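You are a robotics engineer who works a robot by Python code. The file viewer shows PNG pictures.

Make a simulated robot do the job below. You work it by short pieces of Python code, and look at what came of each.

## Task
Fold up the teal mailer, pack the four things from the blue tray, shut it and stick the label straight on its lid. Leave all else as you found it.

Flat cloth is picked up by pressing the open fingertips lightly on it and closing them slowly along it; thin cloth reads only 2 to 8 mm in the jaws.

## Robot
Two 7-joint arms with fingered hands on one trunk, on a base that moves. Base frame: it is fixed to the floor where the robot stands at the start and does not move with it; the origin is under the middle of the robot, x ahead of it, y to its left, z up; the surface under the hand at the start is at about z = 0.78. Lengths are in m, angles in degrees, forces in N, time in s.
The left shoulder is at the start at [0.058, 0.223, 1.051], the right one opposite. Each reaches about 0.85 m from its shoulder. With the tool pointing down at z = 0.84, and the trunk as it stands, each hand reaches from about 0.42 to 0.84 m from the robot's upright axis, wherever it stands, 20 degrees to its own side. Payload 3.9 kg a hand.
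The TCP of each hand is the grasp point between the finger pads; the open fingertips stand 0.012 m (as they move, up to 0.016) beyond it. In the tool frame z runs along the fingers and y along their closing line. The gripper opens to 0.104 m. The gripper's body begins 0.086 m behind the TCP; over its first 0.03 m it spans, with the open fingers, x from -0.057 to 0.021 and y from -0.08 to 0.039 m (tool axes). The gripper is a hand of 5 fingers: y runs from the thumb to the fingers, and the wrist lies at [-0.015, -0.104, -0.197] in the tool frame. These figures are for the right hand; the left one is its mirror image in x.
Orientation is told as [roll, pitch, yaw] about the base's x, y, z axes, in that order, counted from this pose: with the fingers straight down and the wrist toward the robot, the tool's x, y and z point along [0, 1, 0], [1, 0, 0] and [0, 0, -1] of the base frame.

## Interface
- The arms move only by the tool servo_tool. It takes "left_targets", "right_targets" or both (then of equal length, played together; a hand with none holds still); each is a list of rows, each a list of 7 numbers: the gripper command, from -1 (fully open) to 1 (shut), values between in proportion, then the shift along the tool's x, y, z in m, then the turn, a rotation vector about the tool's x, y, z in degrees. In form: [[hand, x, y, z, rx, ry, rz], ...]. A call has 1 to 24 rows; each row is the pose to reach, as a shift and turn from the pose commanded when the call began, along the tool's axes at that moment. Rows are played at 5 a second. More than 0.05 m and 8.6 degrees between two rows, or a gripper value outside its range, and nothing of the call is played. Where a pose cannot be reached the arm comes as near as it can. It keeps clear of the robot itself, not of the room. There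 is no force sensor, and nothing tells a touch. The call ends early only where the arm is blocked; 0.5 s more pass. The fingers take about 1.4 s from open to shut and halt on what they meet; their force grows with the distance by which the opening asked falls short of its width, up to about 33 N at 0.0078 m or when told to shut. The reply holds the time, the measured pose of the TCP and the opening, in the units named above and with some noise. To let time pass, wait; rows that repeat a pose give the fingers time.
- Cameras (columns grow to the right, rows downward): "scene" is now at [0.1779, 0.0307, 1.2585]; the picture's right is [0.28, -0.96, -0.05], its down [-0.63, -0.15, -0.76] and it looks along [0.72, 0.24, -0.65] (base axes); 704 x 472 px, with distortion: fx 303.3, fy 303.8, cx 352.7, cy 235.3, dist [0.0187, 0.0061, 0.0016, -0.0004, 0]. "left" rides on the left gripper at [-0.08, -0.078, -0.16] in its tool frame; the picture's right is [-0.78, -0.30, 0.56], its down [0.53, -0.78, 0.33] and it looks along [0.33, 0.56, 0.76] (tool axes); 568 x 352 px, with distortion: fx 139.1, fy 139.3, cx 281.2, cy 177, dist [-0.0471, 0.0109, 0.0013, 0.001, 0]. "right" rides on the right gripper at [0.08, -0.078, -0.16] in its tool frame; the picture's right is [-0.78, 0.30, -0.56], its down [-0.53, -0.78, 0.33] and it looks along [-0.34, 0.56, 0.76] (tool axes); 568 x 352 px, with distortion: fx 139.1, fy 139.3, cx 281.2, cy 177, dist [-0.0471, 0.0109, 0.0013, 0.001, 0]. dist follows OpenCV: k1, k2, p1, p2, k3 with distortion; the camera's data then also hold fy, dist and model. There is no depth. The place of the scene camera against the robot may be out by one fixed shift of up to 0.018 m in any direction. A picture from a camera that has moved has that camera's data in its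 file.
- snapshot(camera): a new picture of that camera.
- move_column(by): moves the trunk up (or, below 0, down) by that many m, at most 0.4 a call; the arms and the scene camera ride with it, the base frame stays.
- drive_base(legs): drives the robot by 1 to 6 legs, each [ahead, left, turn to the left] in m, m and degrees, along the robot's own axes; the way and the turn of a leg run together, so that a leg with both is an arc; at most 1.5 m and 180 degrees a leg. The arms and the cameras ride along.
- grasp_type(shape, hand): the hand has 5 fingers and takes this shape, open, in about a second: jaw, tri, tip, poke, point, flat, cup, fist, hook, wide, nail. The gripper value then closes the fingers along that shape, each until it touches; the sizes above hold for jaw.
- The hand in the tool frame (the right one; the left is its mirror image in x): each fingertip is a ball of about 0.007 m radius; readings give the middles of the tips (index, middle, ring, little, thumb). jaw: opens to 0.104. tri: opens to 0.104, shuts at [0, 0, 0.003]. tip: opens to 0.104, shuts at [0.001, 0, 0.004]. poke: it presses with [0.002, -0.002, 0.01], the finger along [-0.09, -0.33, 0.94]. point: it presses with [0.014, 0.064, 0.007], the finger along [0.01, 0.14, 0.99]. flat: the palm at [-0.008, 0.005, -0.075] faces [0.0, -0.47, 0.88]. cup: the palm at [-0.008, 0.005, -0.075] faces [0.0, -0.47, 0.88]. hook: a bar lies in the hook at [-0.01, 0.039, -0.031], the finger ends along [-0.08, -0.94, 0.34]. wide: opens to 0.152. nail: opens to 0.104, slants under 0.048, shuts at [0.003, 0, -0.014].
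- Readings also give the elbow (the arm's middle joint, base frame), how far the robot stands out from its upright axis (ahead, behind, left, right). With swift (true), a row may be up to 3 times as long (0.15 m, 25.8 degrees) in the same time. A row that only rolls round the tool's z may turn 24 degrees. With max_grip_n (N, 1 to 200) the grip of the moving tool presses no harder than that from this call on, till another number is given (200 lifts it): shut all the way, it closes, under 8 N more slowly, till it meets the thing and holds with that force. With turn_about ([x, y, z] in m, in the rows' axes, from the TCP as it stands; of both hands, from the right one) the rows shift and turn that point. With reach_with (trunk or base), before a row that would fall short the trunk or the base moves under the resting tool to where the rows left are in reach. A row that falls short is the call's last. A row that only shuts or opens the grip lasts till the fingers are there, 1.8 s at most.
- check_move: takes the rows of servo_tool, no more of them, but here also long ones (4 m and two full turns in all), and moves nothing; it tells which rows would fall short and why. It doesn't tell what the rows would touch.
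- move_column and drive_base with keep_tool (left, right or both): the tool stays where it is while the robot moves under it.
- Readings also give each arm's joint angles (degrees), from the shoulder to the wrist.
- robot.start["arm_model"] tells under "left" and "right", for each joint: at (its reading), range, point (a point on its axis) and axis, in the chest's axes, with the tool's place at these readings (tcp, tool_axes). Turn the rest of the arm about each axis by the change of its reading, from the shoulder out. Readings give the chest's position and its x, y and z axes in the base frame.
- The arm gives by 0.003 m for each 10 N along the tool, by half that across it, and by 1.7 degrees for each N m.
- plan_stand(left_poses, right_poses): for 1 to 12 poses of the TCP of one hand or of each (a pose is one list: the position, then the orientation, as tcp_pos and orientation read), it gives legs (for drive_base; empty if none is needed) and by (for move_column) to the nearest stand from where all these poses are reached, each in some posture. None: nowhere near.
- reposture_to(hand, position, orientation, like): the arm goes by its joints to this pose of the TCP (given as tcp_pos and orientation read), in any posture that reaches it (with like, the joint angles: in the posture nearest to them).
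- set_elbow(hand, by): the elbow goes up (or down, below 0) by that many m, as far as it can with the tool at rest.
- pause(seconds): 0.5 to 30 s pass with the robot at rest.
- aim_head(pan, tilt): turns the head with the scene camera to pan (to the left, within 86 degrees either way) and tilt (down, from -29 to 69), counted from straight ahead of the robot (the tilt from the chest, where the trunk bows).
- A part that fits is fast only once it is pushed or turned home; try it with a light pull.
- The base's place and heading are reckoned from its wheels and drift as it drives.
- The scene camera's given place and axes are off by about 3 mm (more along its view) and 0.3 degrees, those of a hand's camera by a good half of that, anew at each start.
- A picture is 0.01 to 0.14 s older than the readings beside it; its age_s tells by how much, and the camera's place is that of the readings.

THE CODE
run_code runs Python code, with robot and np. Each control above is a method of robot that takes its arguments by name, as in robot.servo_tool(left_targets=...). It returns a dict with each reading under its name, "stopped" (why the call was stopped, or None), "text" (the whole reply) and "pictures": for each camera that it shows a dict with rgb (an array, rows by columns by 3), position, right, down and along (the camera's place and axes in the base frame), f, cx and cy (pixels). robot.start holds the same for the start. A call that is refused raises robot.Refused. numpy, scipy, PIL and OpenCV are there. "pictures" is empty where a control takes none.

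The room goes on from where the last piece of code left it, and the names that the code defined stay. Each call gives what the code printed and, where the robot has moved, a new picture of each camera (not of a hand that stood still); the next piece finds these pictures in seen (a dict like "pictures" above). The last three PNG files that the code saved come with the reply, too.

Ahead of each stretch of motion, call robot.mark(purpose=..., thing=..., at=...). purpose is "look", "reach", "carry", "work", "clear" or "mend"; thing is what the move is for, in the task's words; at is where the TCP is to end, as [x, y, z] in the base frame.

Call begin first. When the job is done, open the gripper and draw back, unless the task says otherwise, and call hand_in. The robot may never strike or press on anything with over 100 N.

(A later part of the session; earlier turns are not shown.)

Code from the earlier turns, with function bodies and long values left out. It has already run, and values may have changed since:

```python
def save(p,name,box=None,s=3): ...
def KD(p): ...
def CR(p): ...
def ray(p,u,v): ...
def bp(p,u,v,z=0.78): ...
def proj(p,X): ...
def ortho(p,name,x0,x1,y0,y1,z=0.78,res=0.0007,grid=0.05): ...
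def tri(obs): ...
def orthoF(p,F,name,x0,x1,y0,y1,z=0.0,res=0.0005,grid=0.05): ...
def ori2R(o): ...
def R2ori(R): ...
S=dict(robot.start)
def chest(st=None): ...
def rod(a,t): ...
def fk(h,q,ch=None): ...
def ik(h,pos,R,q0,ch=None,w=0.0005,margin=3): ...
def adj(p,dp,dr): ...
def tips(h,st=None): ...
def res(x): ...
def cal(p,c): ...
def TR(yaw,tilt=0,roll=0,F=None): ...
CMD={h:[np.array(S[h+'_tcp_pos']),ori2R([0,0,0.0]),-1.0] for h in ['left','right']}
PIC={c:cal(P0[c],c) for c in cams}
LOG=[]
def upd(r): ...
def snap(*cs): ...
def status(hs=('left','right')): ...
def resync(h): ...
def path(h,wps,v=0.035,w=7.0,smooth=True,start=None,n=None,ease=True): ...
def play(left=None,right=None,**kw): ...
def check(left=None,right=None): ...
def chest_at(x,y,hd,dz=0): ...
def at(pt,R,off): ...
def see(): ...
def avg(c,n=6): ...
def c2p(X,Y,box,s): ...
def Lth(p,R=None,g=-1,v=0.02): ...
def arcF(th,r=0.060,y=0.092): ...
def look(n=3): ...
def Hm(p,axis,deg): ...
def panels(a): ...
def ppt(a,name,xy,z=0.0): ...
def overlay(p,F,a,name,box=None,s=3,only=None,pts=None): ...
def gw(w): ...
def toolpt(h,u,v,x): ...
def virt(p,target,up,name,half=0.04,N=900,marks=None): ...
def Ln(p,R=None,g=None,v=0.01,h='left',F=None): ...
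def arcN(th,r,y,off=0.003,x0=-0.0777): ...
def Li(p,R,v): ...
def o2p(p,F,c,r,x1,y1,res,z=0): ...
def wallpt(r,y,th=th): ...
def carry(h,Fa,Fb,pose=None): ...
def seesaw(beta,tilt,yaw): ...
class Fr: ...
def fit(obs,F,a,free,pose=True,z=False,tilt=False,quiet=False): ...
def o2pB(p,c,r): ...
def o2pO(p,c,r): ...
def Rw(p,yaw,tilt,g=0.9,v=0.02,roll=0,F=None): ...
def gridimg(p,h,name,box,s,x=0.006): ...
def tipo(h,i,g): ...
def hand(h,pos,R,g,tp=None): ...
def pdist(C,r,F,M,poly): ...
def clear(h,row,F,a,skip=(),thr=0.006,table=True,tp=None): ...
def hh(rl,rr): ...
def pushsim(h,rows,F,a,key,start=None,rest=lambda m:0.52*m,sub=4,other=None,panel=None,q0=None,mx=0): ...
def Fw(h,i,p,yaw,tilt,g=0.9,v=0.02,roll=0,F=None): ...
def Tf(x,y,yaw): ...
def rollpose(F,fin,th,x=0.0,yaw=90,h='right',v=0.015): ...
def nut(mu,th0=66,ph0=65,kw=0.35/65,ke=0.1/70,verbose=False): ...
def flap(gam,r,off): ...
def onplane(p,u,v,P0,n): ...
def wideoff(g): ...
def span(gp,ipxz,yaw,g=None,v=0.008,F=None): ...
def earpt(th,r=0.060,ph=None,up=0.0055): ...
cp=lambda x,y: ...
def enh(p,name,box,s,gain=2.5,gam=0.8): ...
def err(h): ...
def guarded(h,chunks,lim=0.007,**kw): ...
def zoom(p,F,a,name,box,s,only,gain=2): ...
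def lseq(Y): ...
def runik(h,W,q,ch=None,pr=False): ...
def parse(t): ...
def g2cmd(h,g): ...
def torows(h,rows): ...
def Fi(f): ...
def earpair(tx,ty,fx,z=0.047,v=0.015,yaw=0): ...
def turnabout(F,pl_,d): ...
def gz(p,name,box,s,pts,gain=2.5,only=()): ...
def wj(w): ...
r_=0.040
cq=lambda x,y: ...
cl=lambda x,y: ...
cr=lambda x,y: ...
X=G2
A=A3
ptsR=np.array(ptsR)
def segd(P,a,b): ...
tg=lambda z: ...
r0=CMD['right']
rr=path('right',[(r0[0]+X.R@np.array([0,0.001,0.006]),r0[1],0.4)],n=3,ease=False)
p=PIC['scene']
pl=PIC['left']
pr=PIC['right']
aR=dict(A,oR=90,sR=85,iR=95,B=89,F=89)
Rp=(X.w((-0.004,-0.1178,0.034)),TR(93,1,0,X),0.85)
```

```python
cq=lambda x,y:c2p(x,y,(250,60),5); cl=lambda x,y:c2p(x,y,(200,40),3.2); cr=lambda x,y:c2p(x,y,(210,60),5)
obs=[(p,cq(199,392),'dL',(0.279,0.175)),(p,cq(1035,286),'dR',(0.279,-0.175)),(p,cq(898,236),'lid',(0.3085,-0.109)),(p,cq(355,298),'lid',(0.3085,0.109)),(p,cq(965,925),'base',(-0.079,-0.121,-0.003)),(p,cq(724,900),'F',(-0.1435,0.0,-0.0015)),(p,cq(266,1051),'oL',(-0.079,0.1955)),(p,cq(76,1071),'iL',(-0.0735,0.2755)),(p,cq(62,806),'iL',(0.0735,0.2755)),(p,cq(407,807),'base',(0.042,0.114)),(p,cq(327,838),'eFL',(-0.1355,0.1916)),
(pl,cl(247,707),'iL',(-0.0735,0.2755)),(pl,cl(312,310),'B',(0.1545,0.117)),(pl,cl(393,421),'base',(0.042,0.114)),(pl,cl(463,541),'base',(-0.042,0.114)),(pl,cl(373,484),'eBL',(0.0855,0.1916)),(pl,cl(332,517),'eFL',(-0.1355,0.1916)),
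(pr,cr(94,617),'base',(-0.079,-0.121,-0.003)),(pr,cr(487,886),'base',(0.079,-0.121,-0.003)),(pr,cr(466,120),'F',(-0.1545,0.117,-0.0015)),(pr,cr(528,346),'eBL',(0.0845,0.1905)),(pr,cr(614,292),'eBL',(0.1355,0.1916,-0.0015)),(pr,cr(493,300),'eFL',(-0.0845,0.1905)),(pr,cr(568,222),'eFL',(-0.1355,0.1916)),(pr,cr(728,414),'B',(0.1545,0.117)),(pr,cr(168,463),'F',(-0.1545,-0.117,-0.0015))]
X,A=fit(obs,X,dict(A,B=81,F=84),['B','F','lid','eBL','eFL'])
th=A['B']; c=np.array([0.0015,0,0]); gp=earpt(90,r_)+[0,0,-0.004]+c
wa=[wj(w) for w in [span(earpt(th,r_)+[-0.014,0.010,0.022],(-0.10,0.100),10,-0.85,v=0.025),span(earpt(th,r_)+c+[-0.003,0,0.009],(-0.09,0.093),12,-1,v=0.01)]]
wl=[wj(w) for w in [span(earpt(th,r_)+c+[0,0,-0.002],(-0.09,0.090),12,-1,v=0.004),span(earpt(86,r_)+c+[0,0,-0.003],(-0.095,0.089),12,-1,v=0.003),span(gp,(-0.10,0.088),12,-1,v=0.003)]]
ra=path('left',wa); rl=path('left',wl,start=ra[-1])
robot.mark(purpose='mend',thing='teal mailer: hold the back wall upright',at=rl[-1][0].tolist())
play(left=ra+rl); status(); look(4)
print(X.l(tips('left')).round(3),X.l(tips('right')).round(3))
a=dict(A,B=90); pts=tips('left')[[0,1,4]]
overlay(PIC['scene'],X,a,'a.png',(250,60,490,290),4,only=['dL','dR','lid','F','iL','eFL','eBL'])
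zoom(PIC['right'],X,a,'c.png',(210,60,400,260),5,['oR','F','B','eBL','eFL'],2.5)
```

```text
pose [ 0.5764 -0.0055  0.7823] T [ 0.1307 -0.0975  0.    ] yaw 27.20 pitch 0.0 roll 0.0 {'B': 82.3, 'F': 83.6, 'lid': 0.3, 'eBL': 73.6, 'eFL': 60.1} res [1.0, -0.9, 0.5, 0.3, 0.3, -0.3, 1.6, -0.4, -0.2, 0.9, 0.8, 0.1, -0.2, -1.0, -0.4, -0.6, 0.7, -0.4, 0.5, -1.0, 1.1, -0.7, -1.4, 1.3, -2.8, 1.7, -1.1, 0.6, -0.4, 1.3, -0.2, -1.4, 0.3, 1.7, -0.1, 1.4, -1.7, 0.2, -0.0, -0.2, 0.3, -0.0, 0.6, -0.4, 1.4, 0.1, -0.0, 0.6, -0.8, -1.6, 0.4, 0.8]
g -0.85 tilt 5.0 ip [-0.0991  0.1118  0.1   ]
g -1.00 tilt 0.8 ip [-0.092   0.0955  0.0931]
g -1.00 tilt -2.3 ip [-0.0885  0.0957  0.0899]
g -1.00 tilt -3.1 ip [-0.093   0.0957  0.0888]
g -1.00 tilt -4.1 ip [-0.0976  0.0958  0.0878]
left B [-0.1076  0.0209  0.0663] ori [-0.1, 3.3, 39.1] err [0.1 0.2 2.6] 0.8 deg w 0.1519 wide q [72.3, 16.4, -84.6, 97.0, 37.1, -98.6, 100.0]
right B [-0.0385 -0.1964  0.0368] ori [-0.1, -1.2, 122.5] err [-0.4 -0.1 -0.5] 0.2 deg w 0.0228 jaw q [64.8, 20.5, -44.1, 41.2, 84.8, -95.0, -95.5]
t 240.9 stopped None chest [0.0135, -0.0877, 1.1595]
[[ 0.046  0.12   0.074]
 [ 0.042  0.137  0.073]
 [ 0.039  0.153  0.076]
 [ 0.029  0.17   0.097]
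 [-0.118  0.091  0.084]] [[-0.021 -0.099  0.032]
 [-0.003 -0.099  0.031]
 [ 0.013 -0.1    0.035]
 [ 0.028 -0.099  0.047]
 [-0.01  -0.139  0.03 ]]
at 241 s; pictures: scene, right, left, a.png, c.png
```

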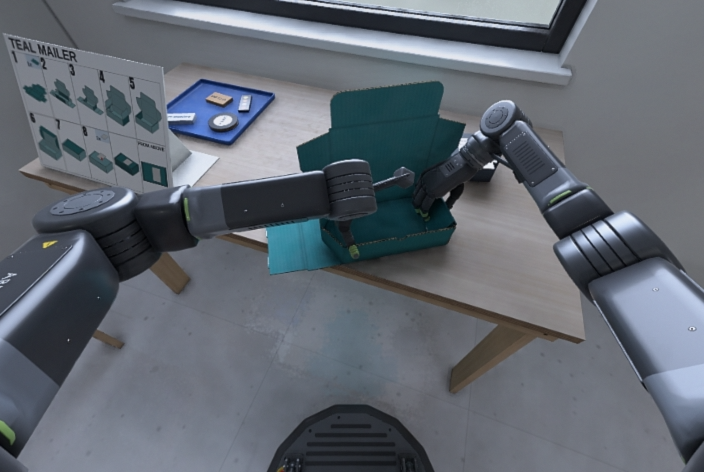

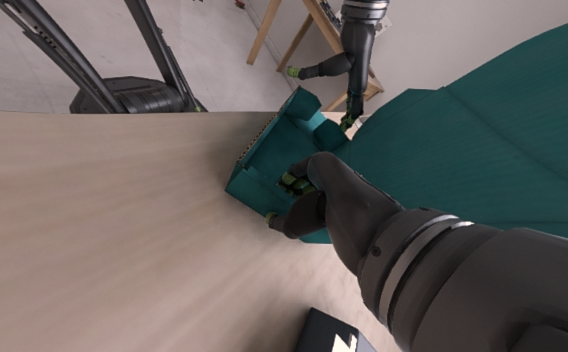

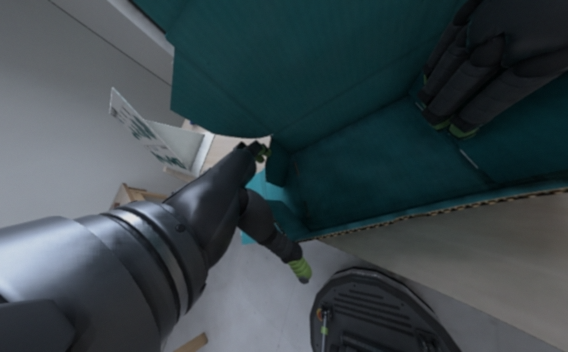

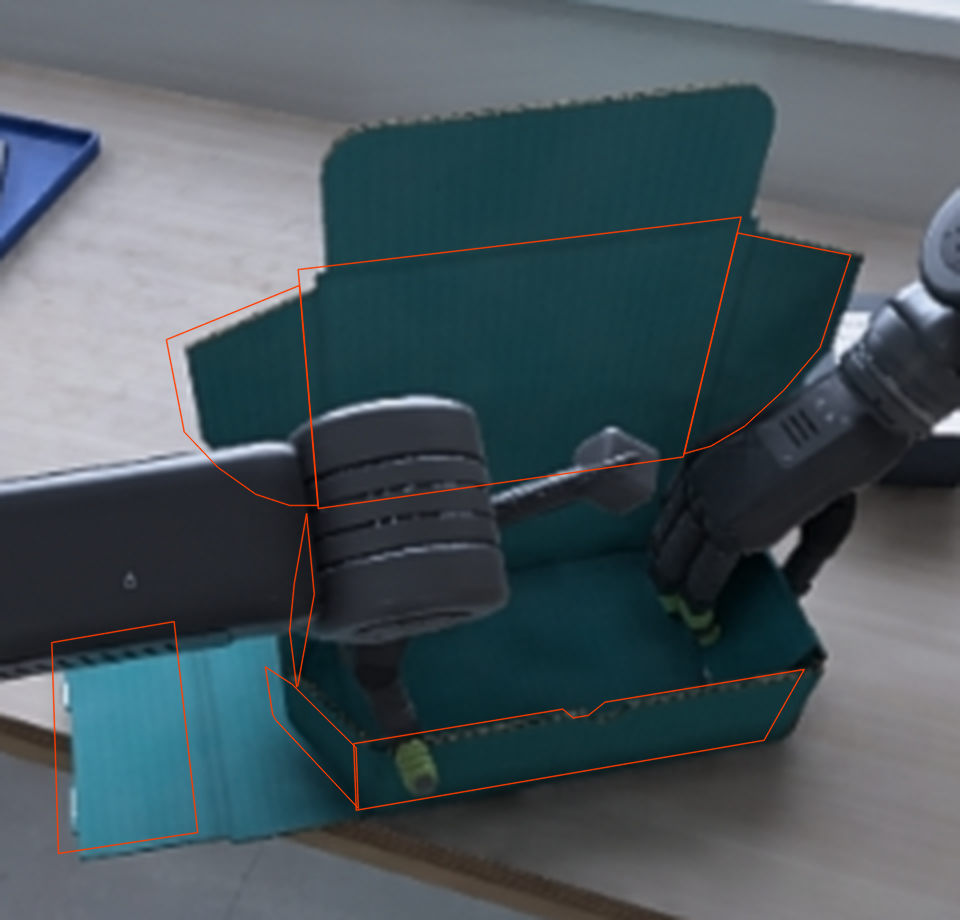

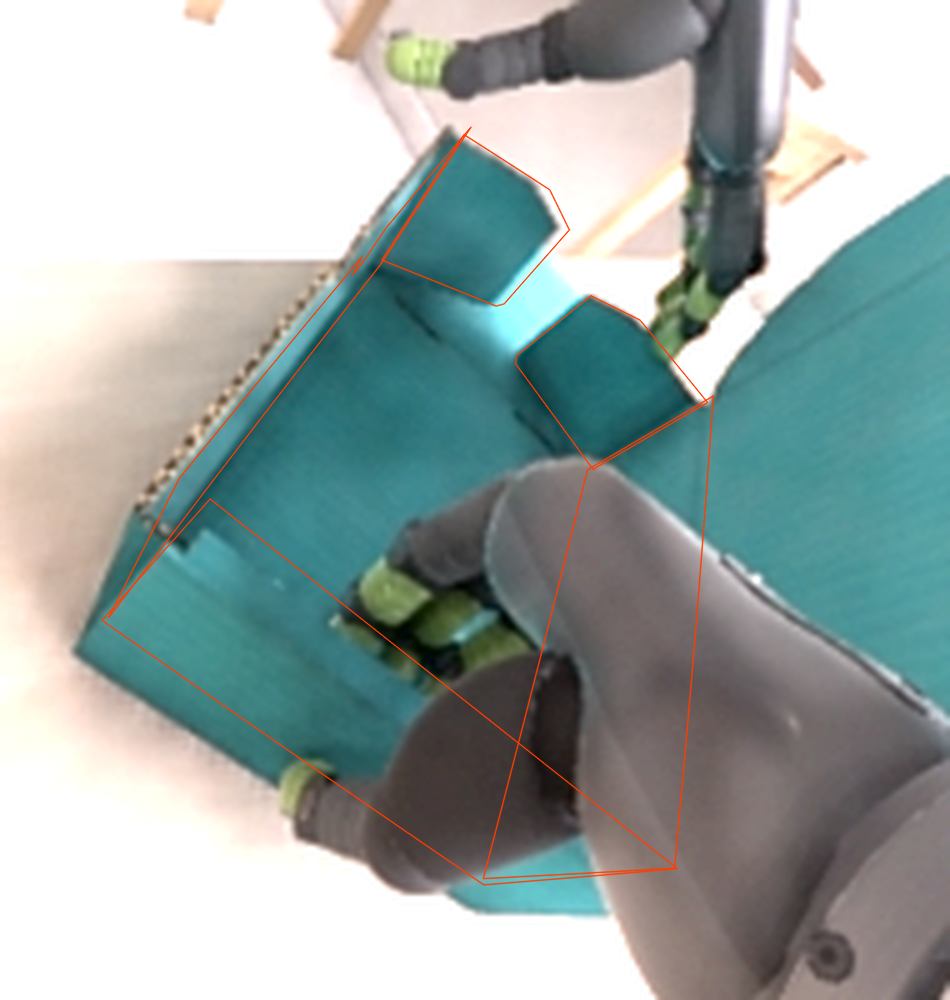

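```python
print(X.l(CMD['right'][0]))
Rp=(X.w((-0.010,-0.1225,0.027)),TR(94,1,0,X),1.0,0.004)
rr=path('right',[(Rp[0],Rp[1],0.82,0.004),Rp],n=5,ease=False)
robot.mark(purpose='work',thing='teal mailer: right inner wall against the ears',at=rr[-1][0].tolist())
play(right=rr,max_grip_n=200); status(); look(4)
print(X.l(tips('left')).round(3),X.l(tips('right')).round(3))
overlay(PIC['scene'],X,a,'a.png',(250,60,490,290),5,only=['dL','dR','lid','F','iL','eFL','eBL'])
zoom(PIC['right'],X,a,'c.png',(210,60,400,260),5,['oR','F','B','eBL','eFL'],2.5)
_=avg('left',16); enh(PIC['left'],'b.png',(470,120,568,200),11,3.2,0.9)
```

```text
[-0.01218669 -0.11820504  0.035     ]
left B [-0.1081  0.0206  0.0671] ori [-0.1, 3.2, 39.1] err [-0.3 -0.3  3.4] 0.9 deg w 0.1519 wide q [72.4, 16.4, -84.6, 97.0, 37.1, -98.6, 100.0]
right B [-0.0351 -0.1995  0.029 ] ori [0.1, -1.2, 121.4] err [-0.2  0.6 -0.3] 0.3 deg w 0.0112 jaw q [64.9, 20.0, -44.0, 38.8, 84.6, -94.1, -96.6]
t 242.8 stopped None chest [0.0136, -0.0875, 1.1595]
[[ 0.045  0.12   0.075]
 [ 0.042  0.136  0.074]
 [ 0.038  0.153  0.077]
 [ 0.029  0.169  0.098]
 [-0.119  0.091  0.085]] [[-0.019 -0.11   0.024]
 [ 0.001 -0.11   0.024]
 [ 0.016 -0.109  0.027]
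 [ 0.031 -0.106  0.039]
 [-0.01  -0.128  0.026]]
at 243 s; pictures: scene, right, a.png, c.png, b.png
```

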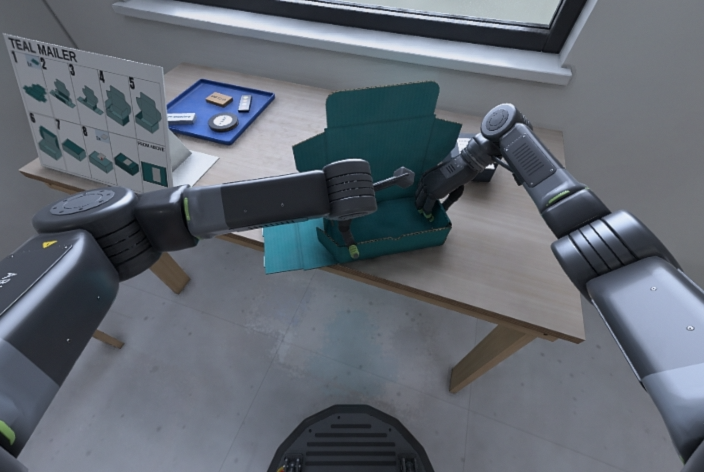

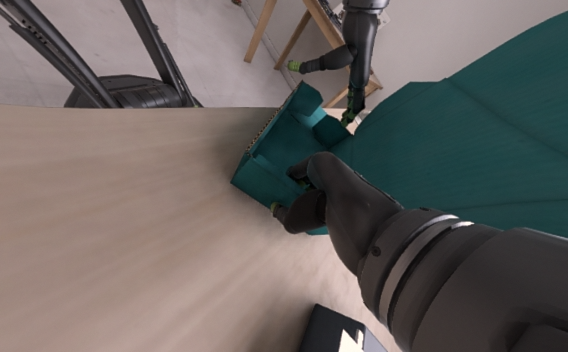

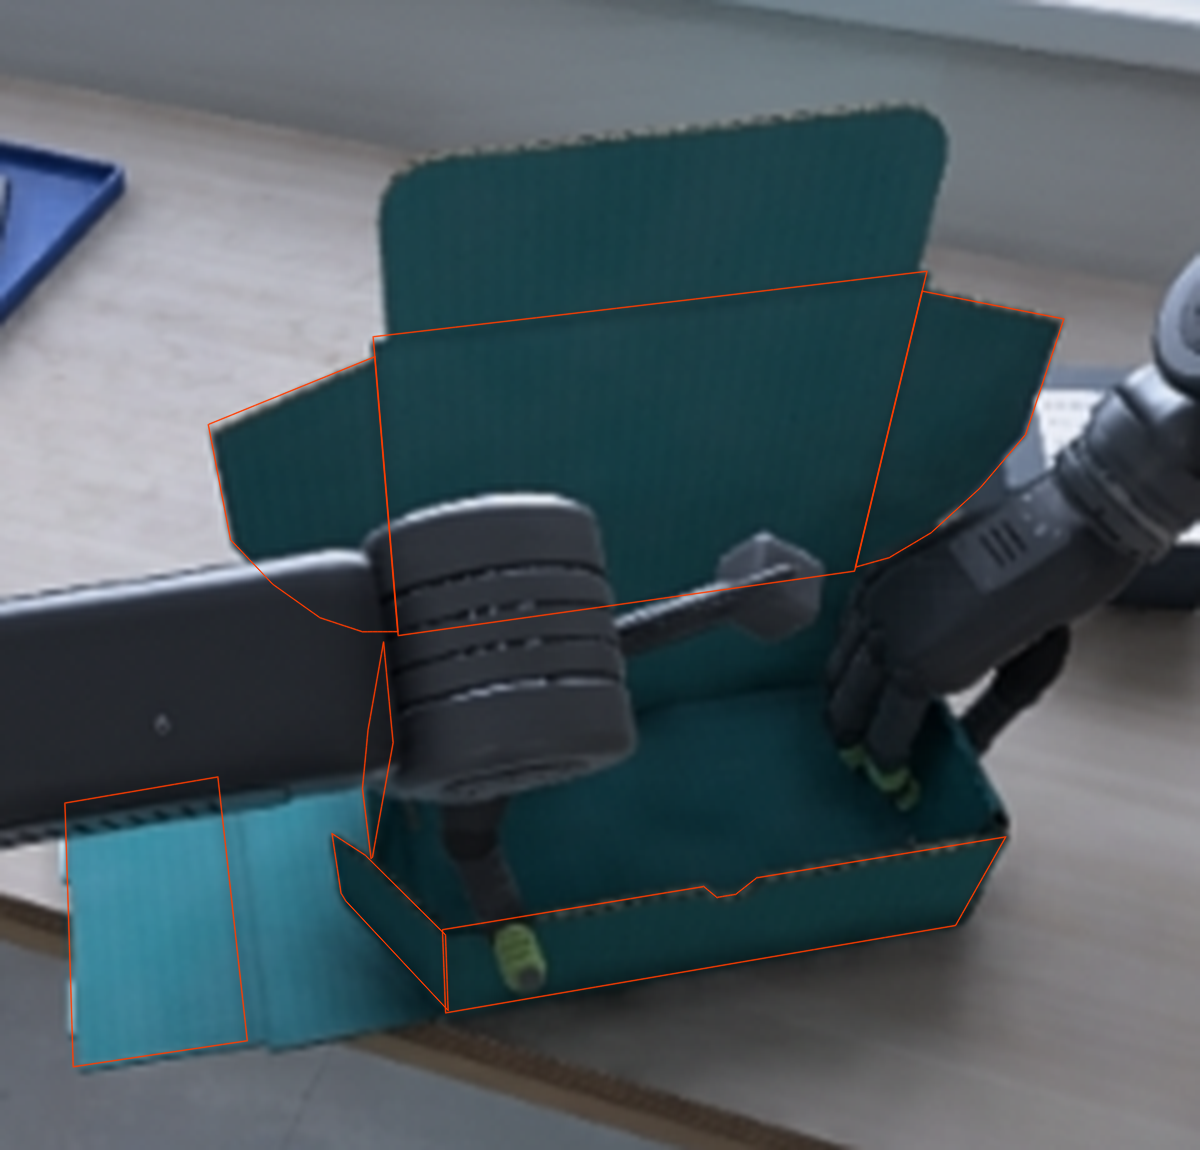

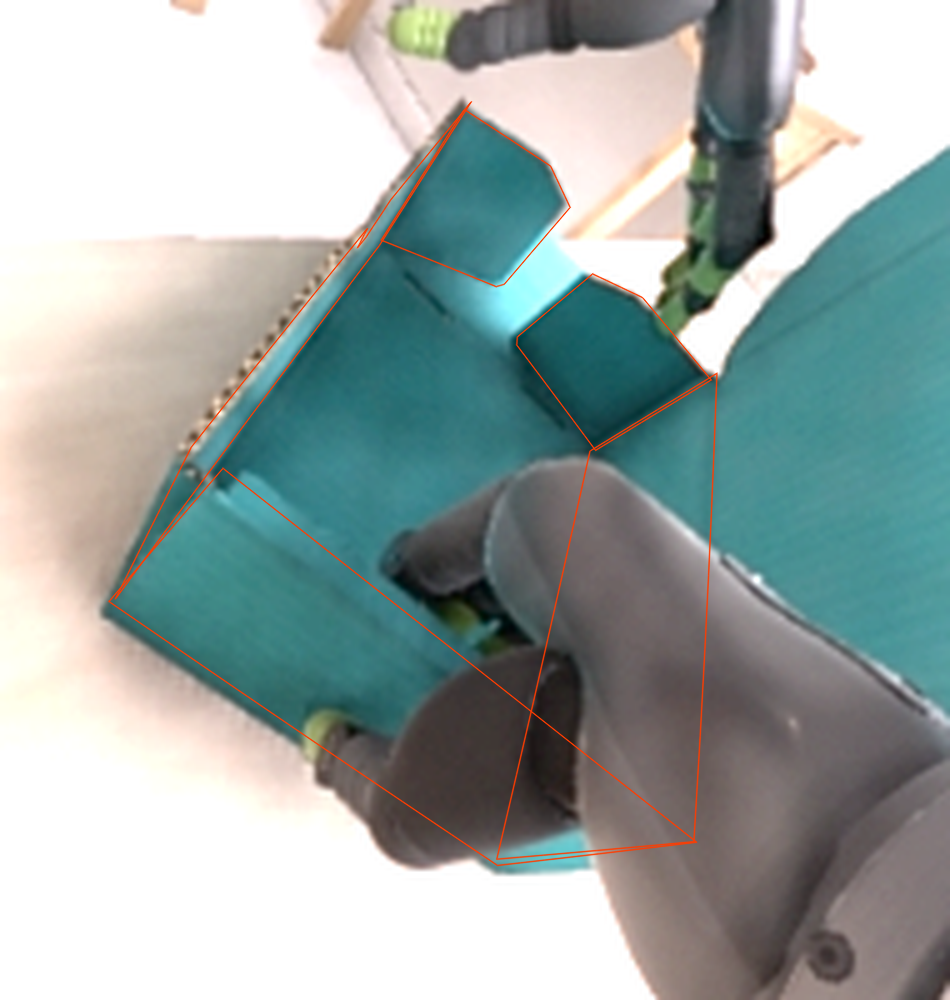

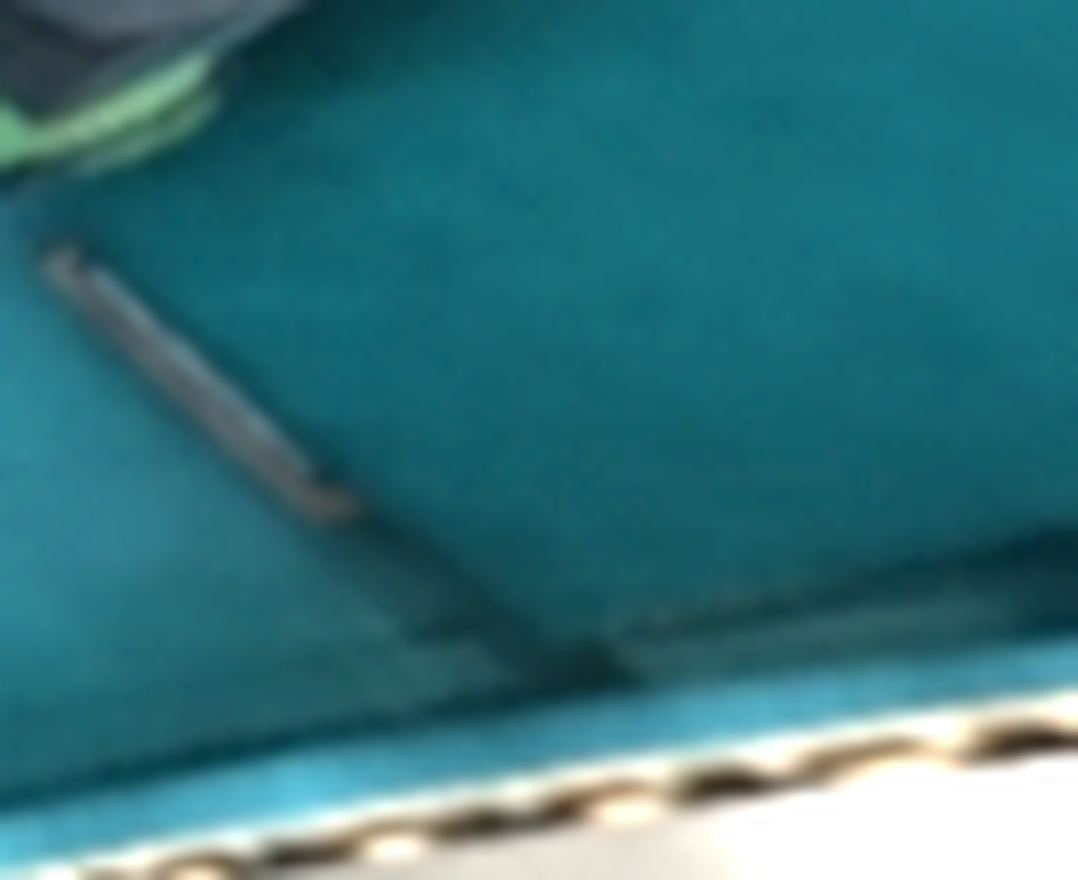

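```python
r0=CMD['right']
play(right=[(r0[0],r0[1],0.72),(r0[0],r0[1],1.0)],max_grip_n=11); status(); look(4)
print(X.l(tips('right')).round(4))
overlay(PIC['scene'],X,a,'a.png',(250,60,490,290),5,only=['dL','dR','lid','F','iL','eFL','eBL'])
_=avg('left',16); enh(PIC['left'],'b.png',(470,120,568,200),11,3.2,0.9)
```

```text
left B [-0.1083  0.0201  0.0671] ori [0.1, 3.1, 39.2] err [-0.4 -0.8  3.4] 1.0 deg w 0.1519 wide q [72.4, 16.3, -84.7, 96.9, 37.0, -98.6, 100.0]
right B [-0.0351 -0.1997  0.0292] ori [0.2, -1.3, 121.3] err [-0.2  0.4 -0.1] 0.4 deg w 0.01 jaw q [65.0, 19.9, -44.0, 38.5, 84.5, -94.1, -96.6]
t 243.8 stopped None chest [0.011, -0.0867, 1.1618]
[[-0.0166 -0.1094  0.0235]
 [ 0.0002 -0.1092  0.0236]
 [ 0.0161 -0.1084  0.0271]
 [ 0.0311 -0.1085  0.0384]
 [-0.0097 -0.1289  0.0241]]
at 244 s; pictures: scene, a.png, b.png
```

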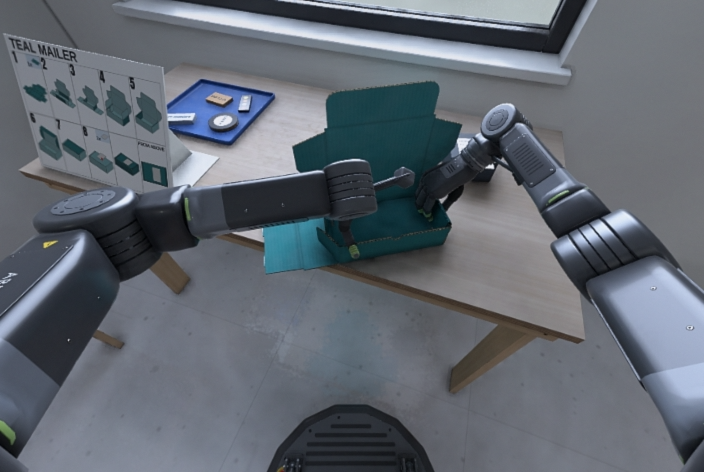

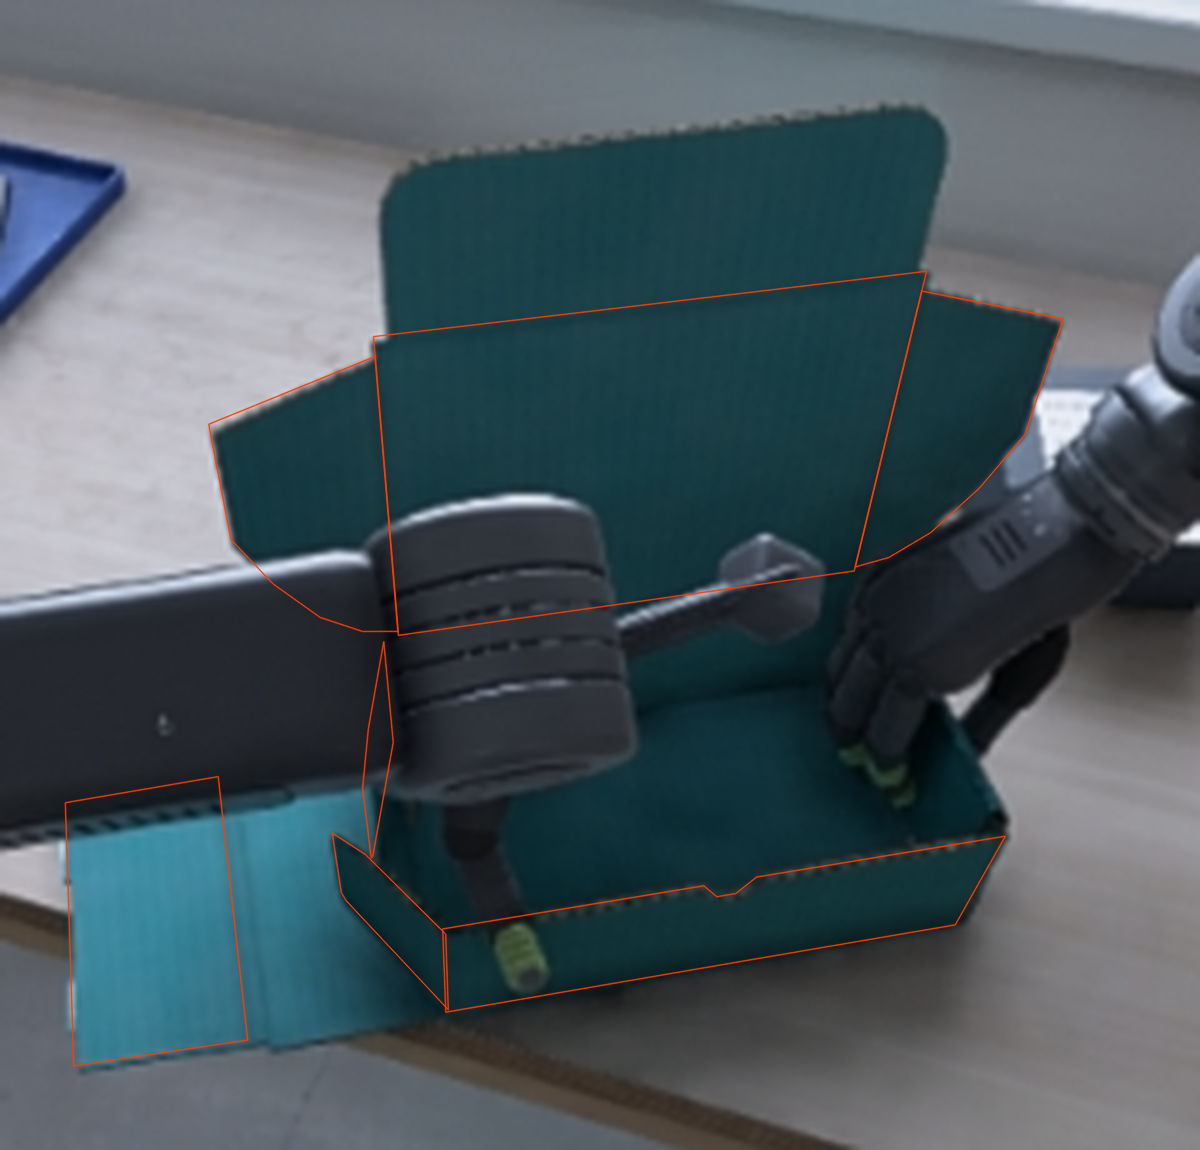

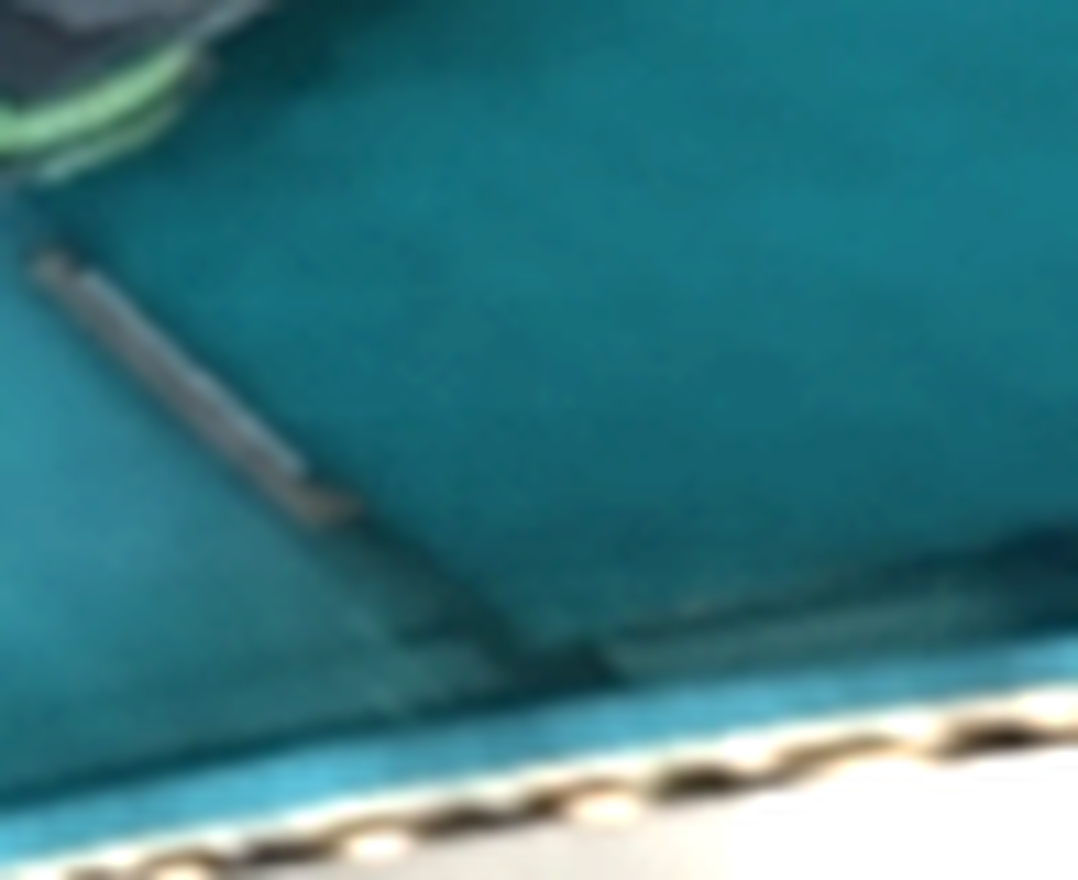

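```python
A['B']=90; A.update(oR=90,sR=55,iR=125)
Rp=(CMD['right'][0],CMD['right'][1],0.85)
def corner(tx,iy,iz,yaw=-9,tilt=24,g=0.6,v=0.004):
    w=Fw('left',4,(tx,-0.1,0.06),yaw,tilt,g,v); tp=X.l(w[0]+np.array([tipo('left',i,g) for i in range(5)])@w[1].T)
    return (w[0]+X.R@np.array([0,iy-tp[0,1],iz-tp[0,2]]),)+w[1:]
def tps(h,w): return X.l(w[0]+np.array([tipo(h,i,w[2]) for i in range(5)])@w[1].T)
_,_,ptsR=fk('right',S['right_joint angles']); ptsR=np.array(ptsR)
for w in (corner(-0.102,-0.1155,0.094),corner(-0.0895,-0.1155,0.09),corner(-0.0895,-0.1155,0.083)):
    cam=w[0]+w[1]@np.array([-0.08,-0.078,-0.16])
    print(hh(w,Rp),clear('left',w,X,A,thr=0.003),tps('left',w)[[0,4]].round(3).tolist(),min(round(segd(cam,ptsR[i],ptsR[i+1]),3) for i in range(len(ptsR)-1)))
l0=CMD['left']
wl=[(l0[0]+X.R@np.array([-0.008,0.0,0.022]),l0[1],l0[2],0.012),Fw('left',0,(-0.035,0.02,0.120),0,8,-0.7,v=0.045),Fw('left',0,(-0.066,-0.065,0.112),-8,20,0.4,v=0.04),corner(-0.102,-0.1155,0.095,v=0.02)]
rl=path('left',wl); print(len(rl))
for r in rl: print(X.l(r[0]).round(3),round(r[2],2),clear('left',r,X,A,thr=0.004),hh(r,Rp))
ok=all(float(hh(r,Rp).split()[-1])>8 for r in rl)
if ok:
    robot.mark(purpose='reach',thing='teal mailer: top of the right inner wall',at=rl[-1][0].tolist())
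    play(left=rl); status(); look(6); P0=dict(PIC)
    print(X.l(tips('left')).round(4),X.l(tips('right')).round(4))
    pts=np.r_[tips('left')[[0,4]]]
    gz(PIC['left'],'b.png',(255,145,345,235),11,pts,only=['sR','F','oR'])
    gz(PIC['right'],'c.png',(220,115,305,195),13,pts,only=['sR','F','oR'])
    overlay(PIC['scene'],X,A,'a.png',(250,60,490,290),4)
```

```text
mid0.83-idx0.00 23 [] [[-0.07, -0.116, 0.094], [-0.102, -0.104, 0.08]] 0.052
mid0.83-idx0.00 11 ['F:th1.00 -5'] [[-0.058, -0.116, 0.09], [-0.089, -0.104, 0.076]] 0.055
mid0.83-idx0.11 12 ['F:th1.00 -7', 'oR:idx1.00 2', 'sR:idx1.00 -4', 'iR:idx1.00 -2'] [[-0.058, -0.116, 0.083], [-0.089, -0.104, 0.069]] 0.06
13
[-0.04   0.108  0.067] -1.92 ['eBL:mid0.89 -3'] cam-idx0.00 147
[-0.044  0.108  0.078] -1.92 ['eBL:mid1.00 -3'] cam-palm 155
[-0.051  0.098  0.087] -1.77 [] cam-palm 160
[-0.062  0.076  0.096] -1.44 [] idx0.44-mid0.00 150
[-0.073  0.054  0.105] -1.11 [] idx0.78-mid0.00 126
[-0.083  0.032  0.114] -0.78 [] idx0.89-mid0.00 105
[-0.086  0.008  0.114] -0.45 [] idx0.94-idx0.00 82
[-0.087 -0.017  0.112] -0.13 [] idx0.94-idx0.00 59
[-0.087 -0.041  0.109] 0.2 [] idx0.94-idx0.00 41
[-0.087 -0.063  0.105] 0.43 [] idx0.89-idx0.00 31
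[-0.087 -0.081  0.1  ] 0.5 [] idx0.83-idx0.00 26
[-0.087 -0.099  0.094] 0.57 [] mid0.83-idx0.00 23
[-0.087 -0.107  0.091] 0.6 [] mid0.83-idx0.00 23
left B [-0.1168 -0.1995  0.0929] ori [-0.2, -23.7, 18.3] err [-3.6 -0.6 -0.8] 0.4 deg w 0.0208 wide q [69.1, -15.7, -93.5, 76.9, 6.5, -94.5, 95.2]
right B [-0.035  -0.1993  0.0297] ori [0.1, -1.3, 121.3] err [-0.2  0.9  0.4] 0.3 deg w 0.0099 jaw q [65.0, 19.9, -44.0, 38.8, 84.5, -94.1, -96.4]
t 247.6 stopped None chest [0.0141, -0.0887, 1.1602]
[[-0.0738 -0.1137  0.0942]
 [-0.0716 -0.0981  0.0934]
 [-0.0689 -0.081   0.0981]
 [-0.0703 -0.0662  0.1094]
 [-0.1062 -0.1032  0.0813]] [[-0.0171 -0.1093  0.0226]
 [ 0.0004 -0.1088  0.0242]
 [ 0.0178 -0.1089  0.0271]
 [ 0.0337 -0.1085  0.0395]
 [-0.0095 -0.1284  0.0246]]
at 248 s; pictures: scene, left, b.png, c.png, a.png
```

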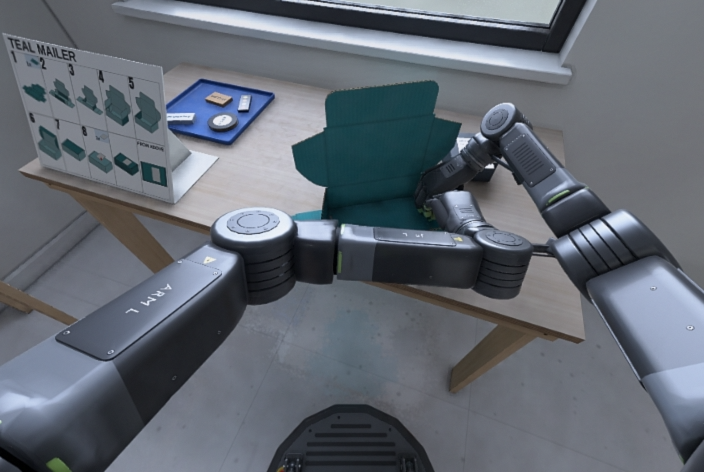

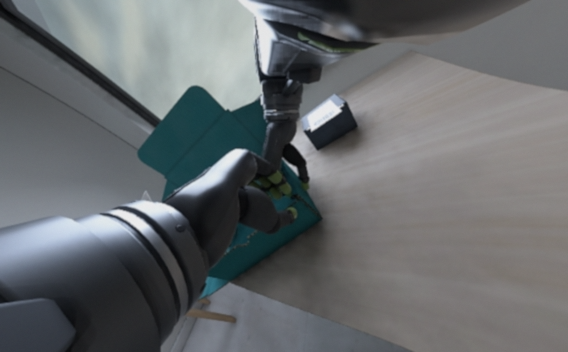

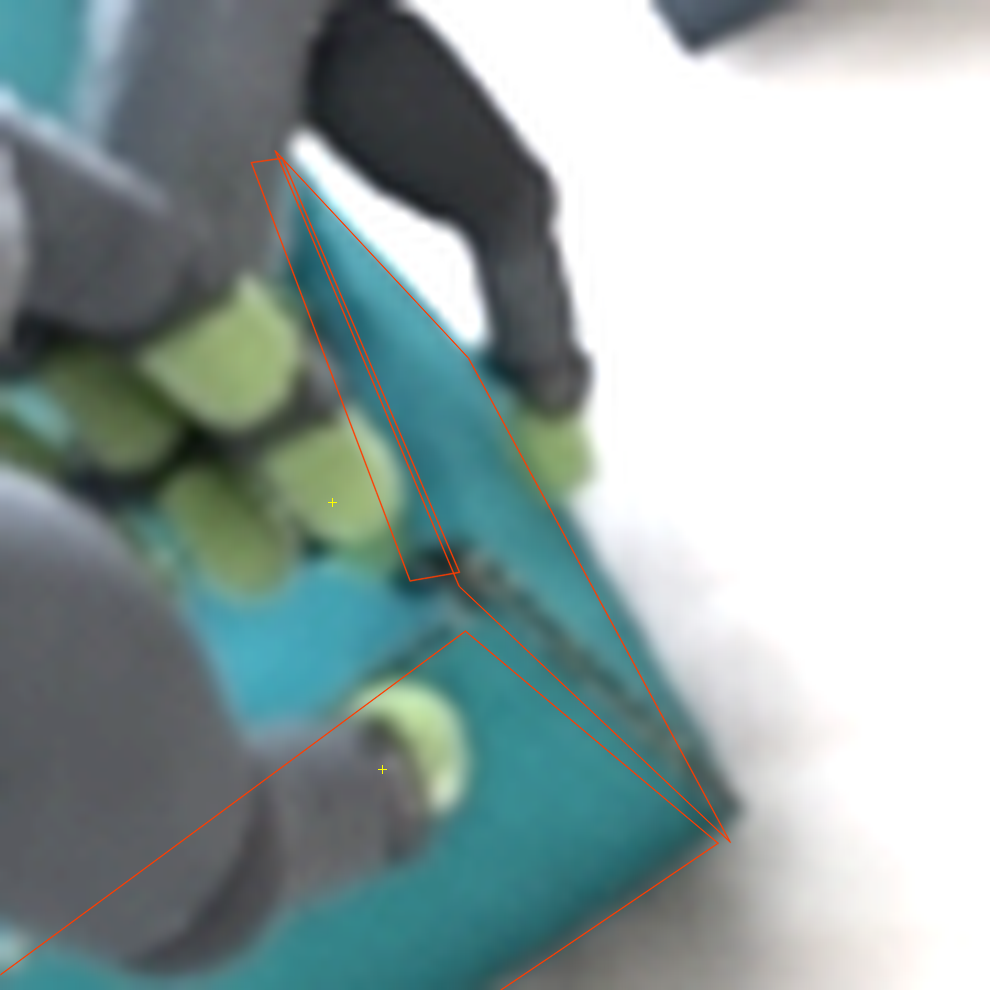

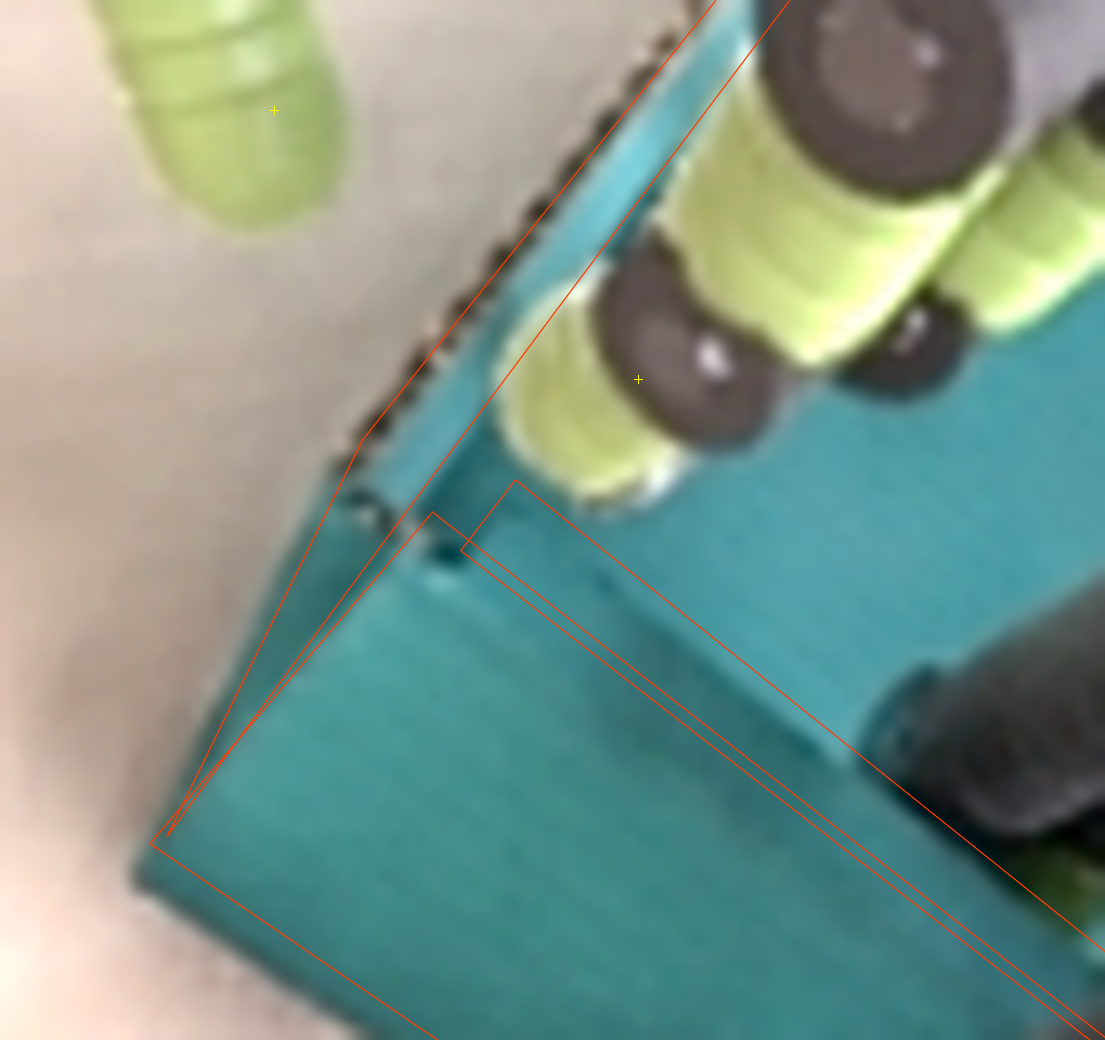

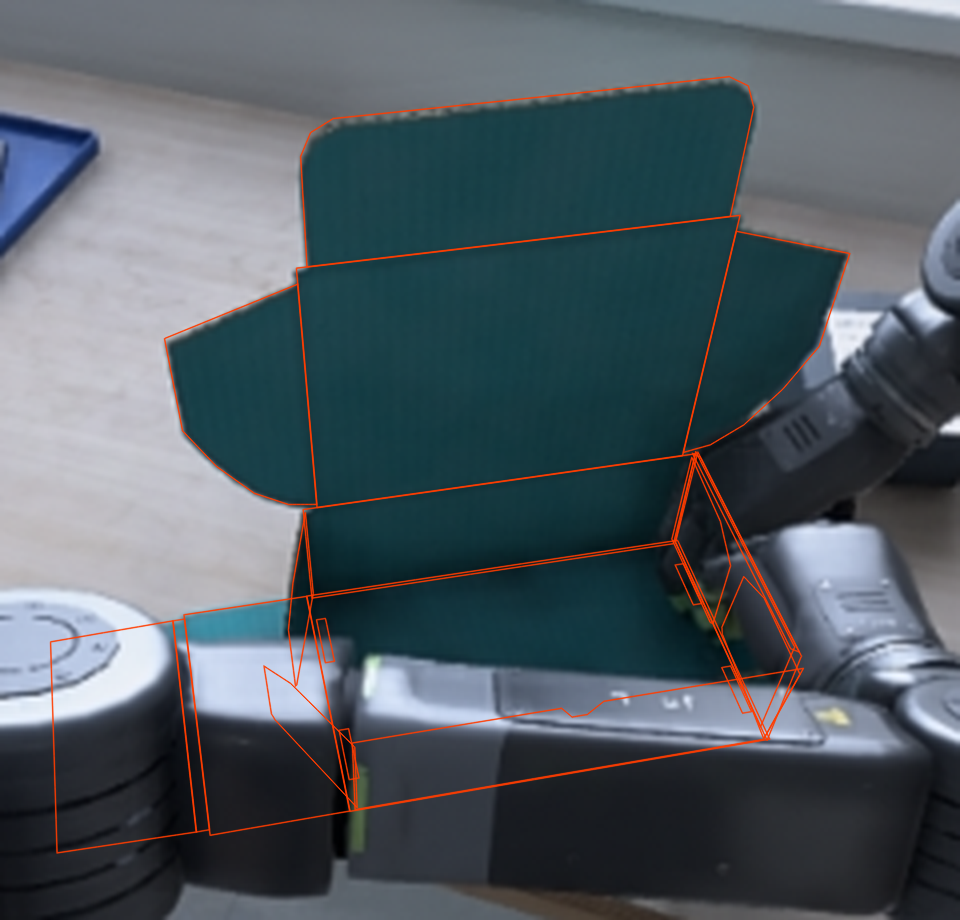

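```python
def camat(t):
    d=[parse(x) for x in LOG if abs(parse(x)['time']-t)<0.06][0]
    p=dict(PIC['left']); Rn=ori2R(S['left_orientation']); Pn=np.array(S['left_tcp_pos']); Ro=ori2R(d['left_orientation']); Po=np.array(d['left_tcp_pos'])
    p['position']=Po+Ro@Rn.T@(np.array(p['position'])-Pn)
    for k in ('right','down','along'): p[k]=Ro@Rn.T@np.array(p[k])
    return p
pa=camat(243.8); print(X.l(pa['position']))
for nm,xy in dict(nearL=(35,268),nearM=(170,400),nearR=(318,530),farR=(365,505),whiteL=(88,277),whiteR=(300,468),band_near=(400,640),band_far=(470,585),wallcorner=(540,650)).items():
    print(nm,X.l(bp(pa,*c2p(*xy,(470,120),11),X.o[2])).round(4))
pb=camat(235.5); print(X.l(pb['position']))
for nm,xy in dict(nearL=(692,347),nearM=(860,403),nearR=(1005,440),farR=(1030,424),whiteL=(735,345),whiteR=(975,416),band_near=(1085,460),band_far=(1095,442)).items():
    print(nm,X.l(bp(pb,*c2p(*xy,(410,60),7),X.o[2])).round(4))
```

```text
[-0.09023631  0.01454323  0.22944856]
nearL [-0.0252 -0.1146  0.    ]
nearM [-0.0421 -0.1146  0.    ]
nearR [-0.0575 -0.1152  0.    ]
farR [-0.0563 -0.1185  0.    ]
whiteL [-0.0278 -0.117   0.    ]
whiteR [-0.0516 -0.1174  0.    ]
band_near [-0.0685 -0.1135  0.    ]
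band_far [-0.0651 -0.1192  0.    ]
wallcorner [-0.0716 -0.1189  0.    ]
[-0.09706122  0.0889818   0.25356354]
nearL [-0.023 -0.116  0.   ]
nearM [-0.0426 -0.1157  0.    ]
nearR [-0.0555 -0.1163  0.    ]
farR [-0.0547 -0.119   0.    ]
whiteL [-0.0259 -0.1182  0.    ]
whiteR [-0.0508 -0.1182  0.    ]
band_near [-0.0618 -0.1165  0.    ]
band_far [-0.06   -0.1188  0.    ]
at 248 s; pictures: none, as the robot has not moved
```

```python
iy=-0.1175
wl=[corner(-0.096,iy,0.091,v=0.005),corner(-0.0875,iy,0.089,v=0.004)]
robot.mark(purpose='work',thing='teal mailer: press the right tabs into their slots',at=corner(-0.0875,iy,0.07)[0].tolist())
def rep(): print('idx',X.l(tips('left'))[0].round(4),'th',X.l(tips('left'))[4].round(4),'err',(X.R.T@err('left')*1000).round(1),'R err',(X.R.T@err('right')*1000).round(1),X.l(tips('right'))[[1,4]].round(4).tolist())
play(left=path('left',wl,n=4),max_grip_n=200); rep(); look(6); PP=[dict(PIC)]
for z in (0.083,0.077):
    play(left=path('left',[corner(-0.0875,iy,z)],n=2)); rep(); look(6); PP.append(dict(PIC))
for P,n in zip(PP,'abc'): gz(P['right'],n+'.png',(220,115,305,195),13,None,only=['sR','F','oR'])
```

```text
idx [-0.0594 -0.1169  0.0886] th [-0.0924 -0.1058  0.0746] err [-3.5 -0.  -0.4] R err [-0.   0.9  0.4] [[0.0002, -0.1088, 0.0242], [-0.0097, -0.1284, 0.0246]]
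idx [-0.0574 -0.1194  0.0843] th [-0.0915 -0.1072  0.0702] err [-2.5 -1.4  1.2] R err [0.1 0.8 0.4] [[0.0003, -0.1088, 0.0242], [-0.0096, -0.1285, 0.0246]]
idx [-0.0582 -0.1185  0.0853] th [-0.0897 -0.1069  0.0723] err [-3.3 -0.5  7.9] R err [-0.3  0.8  0.3] [[-0.0001, -0.1089, 0.024], [-0.0081, -0.1289, 0.0252]]
at 251 s; pictures: scene, left, a.png, b.png, c.png
```

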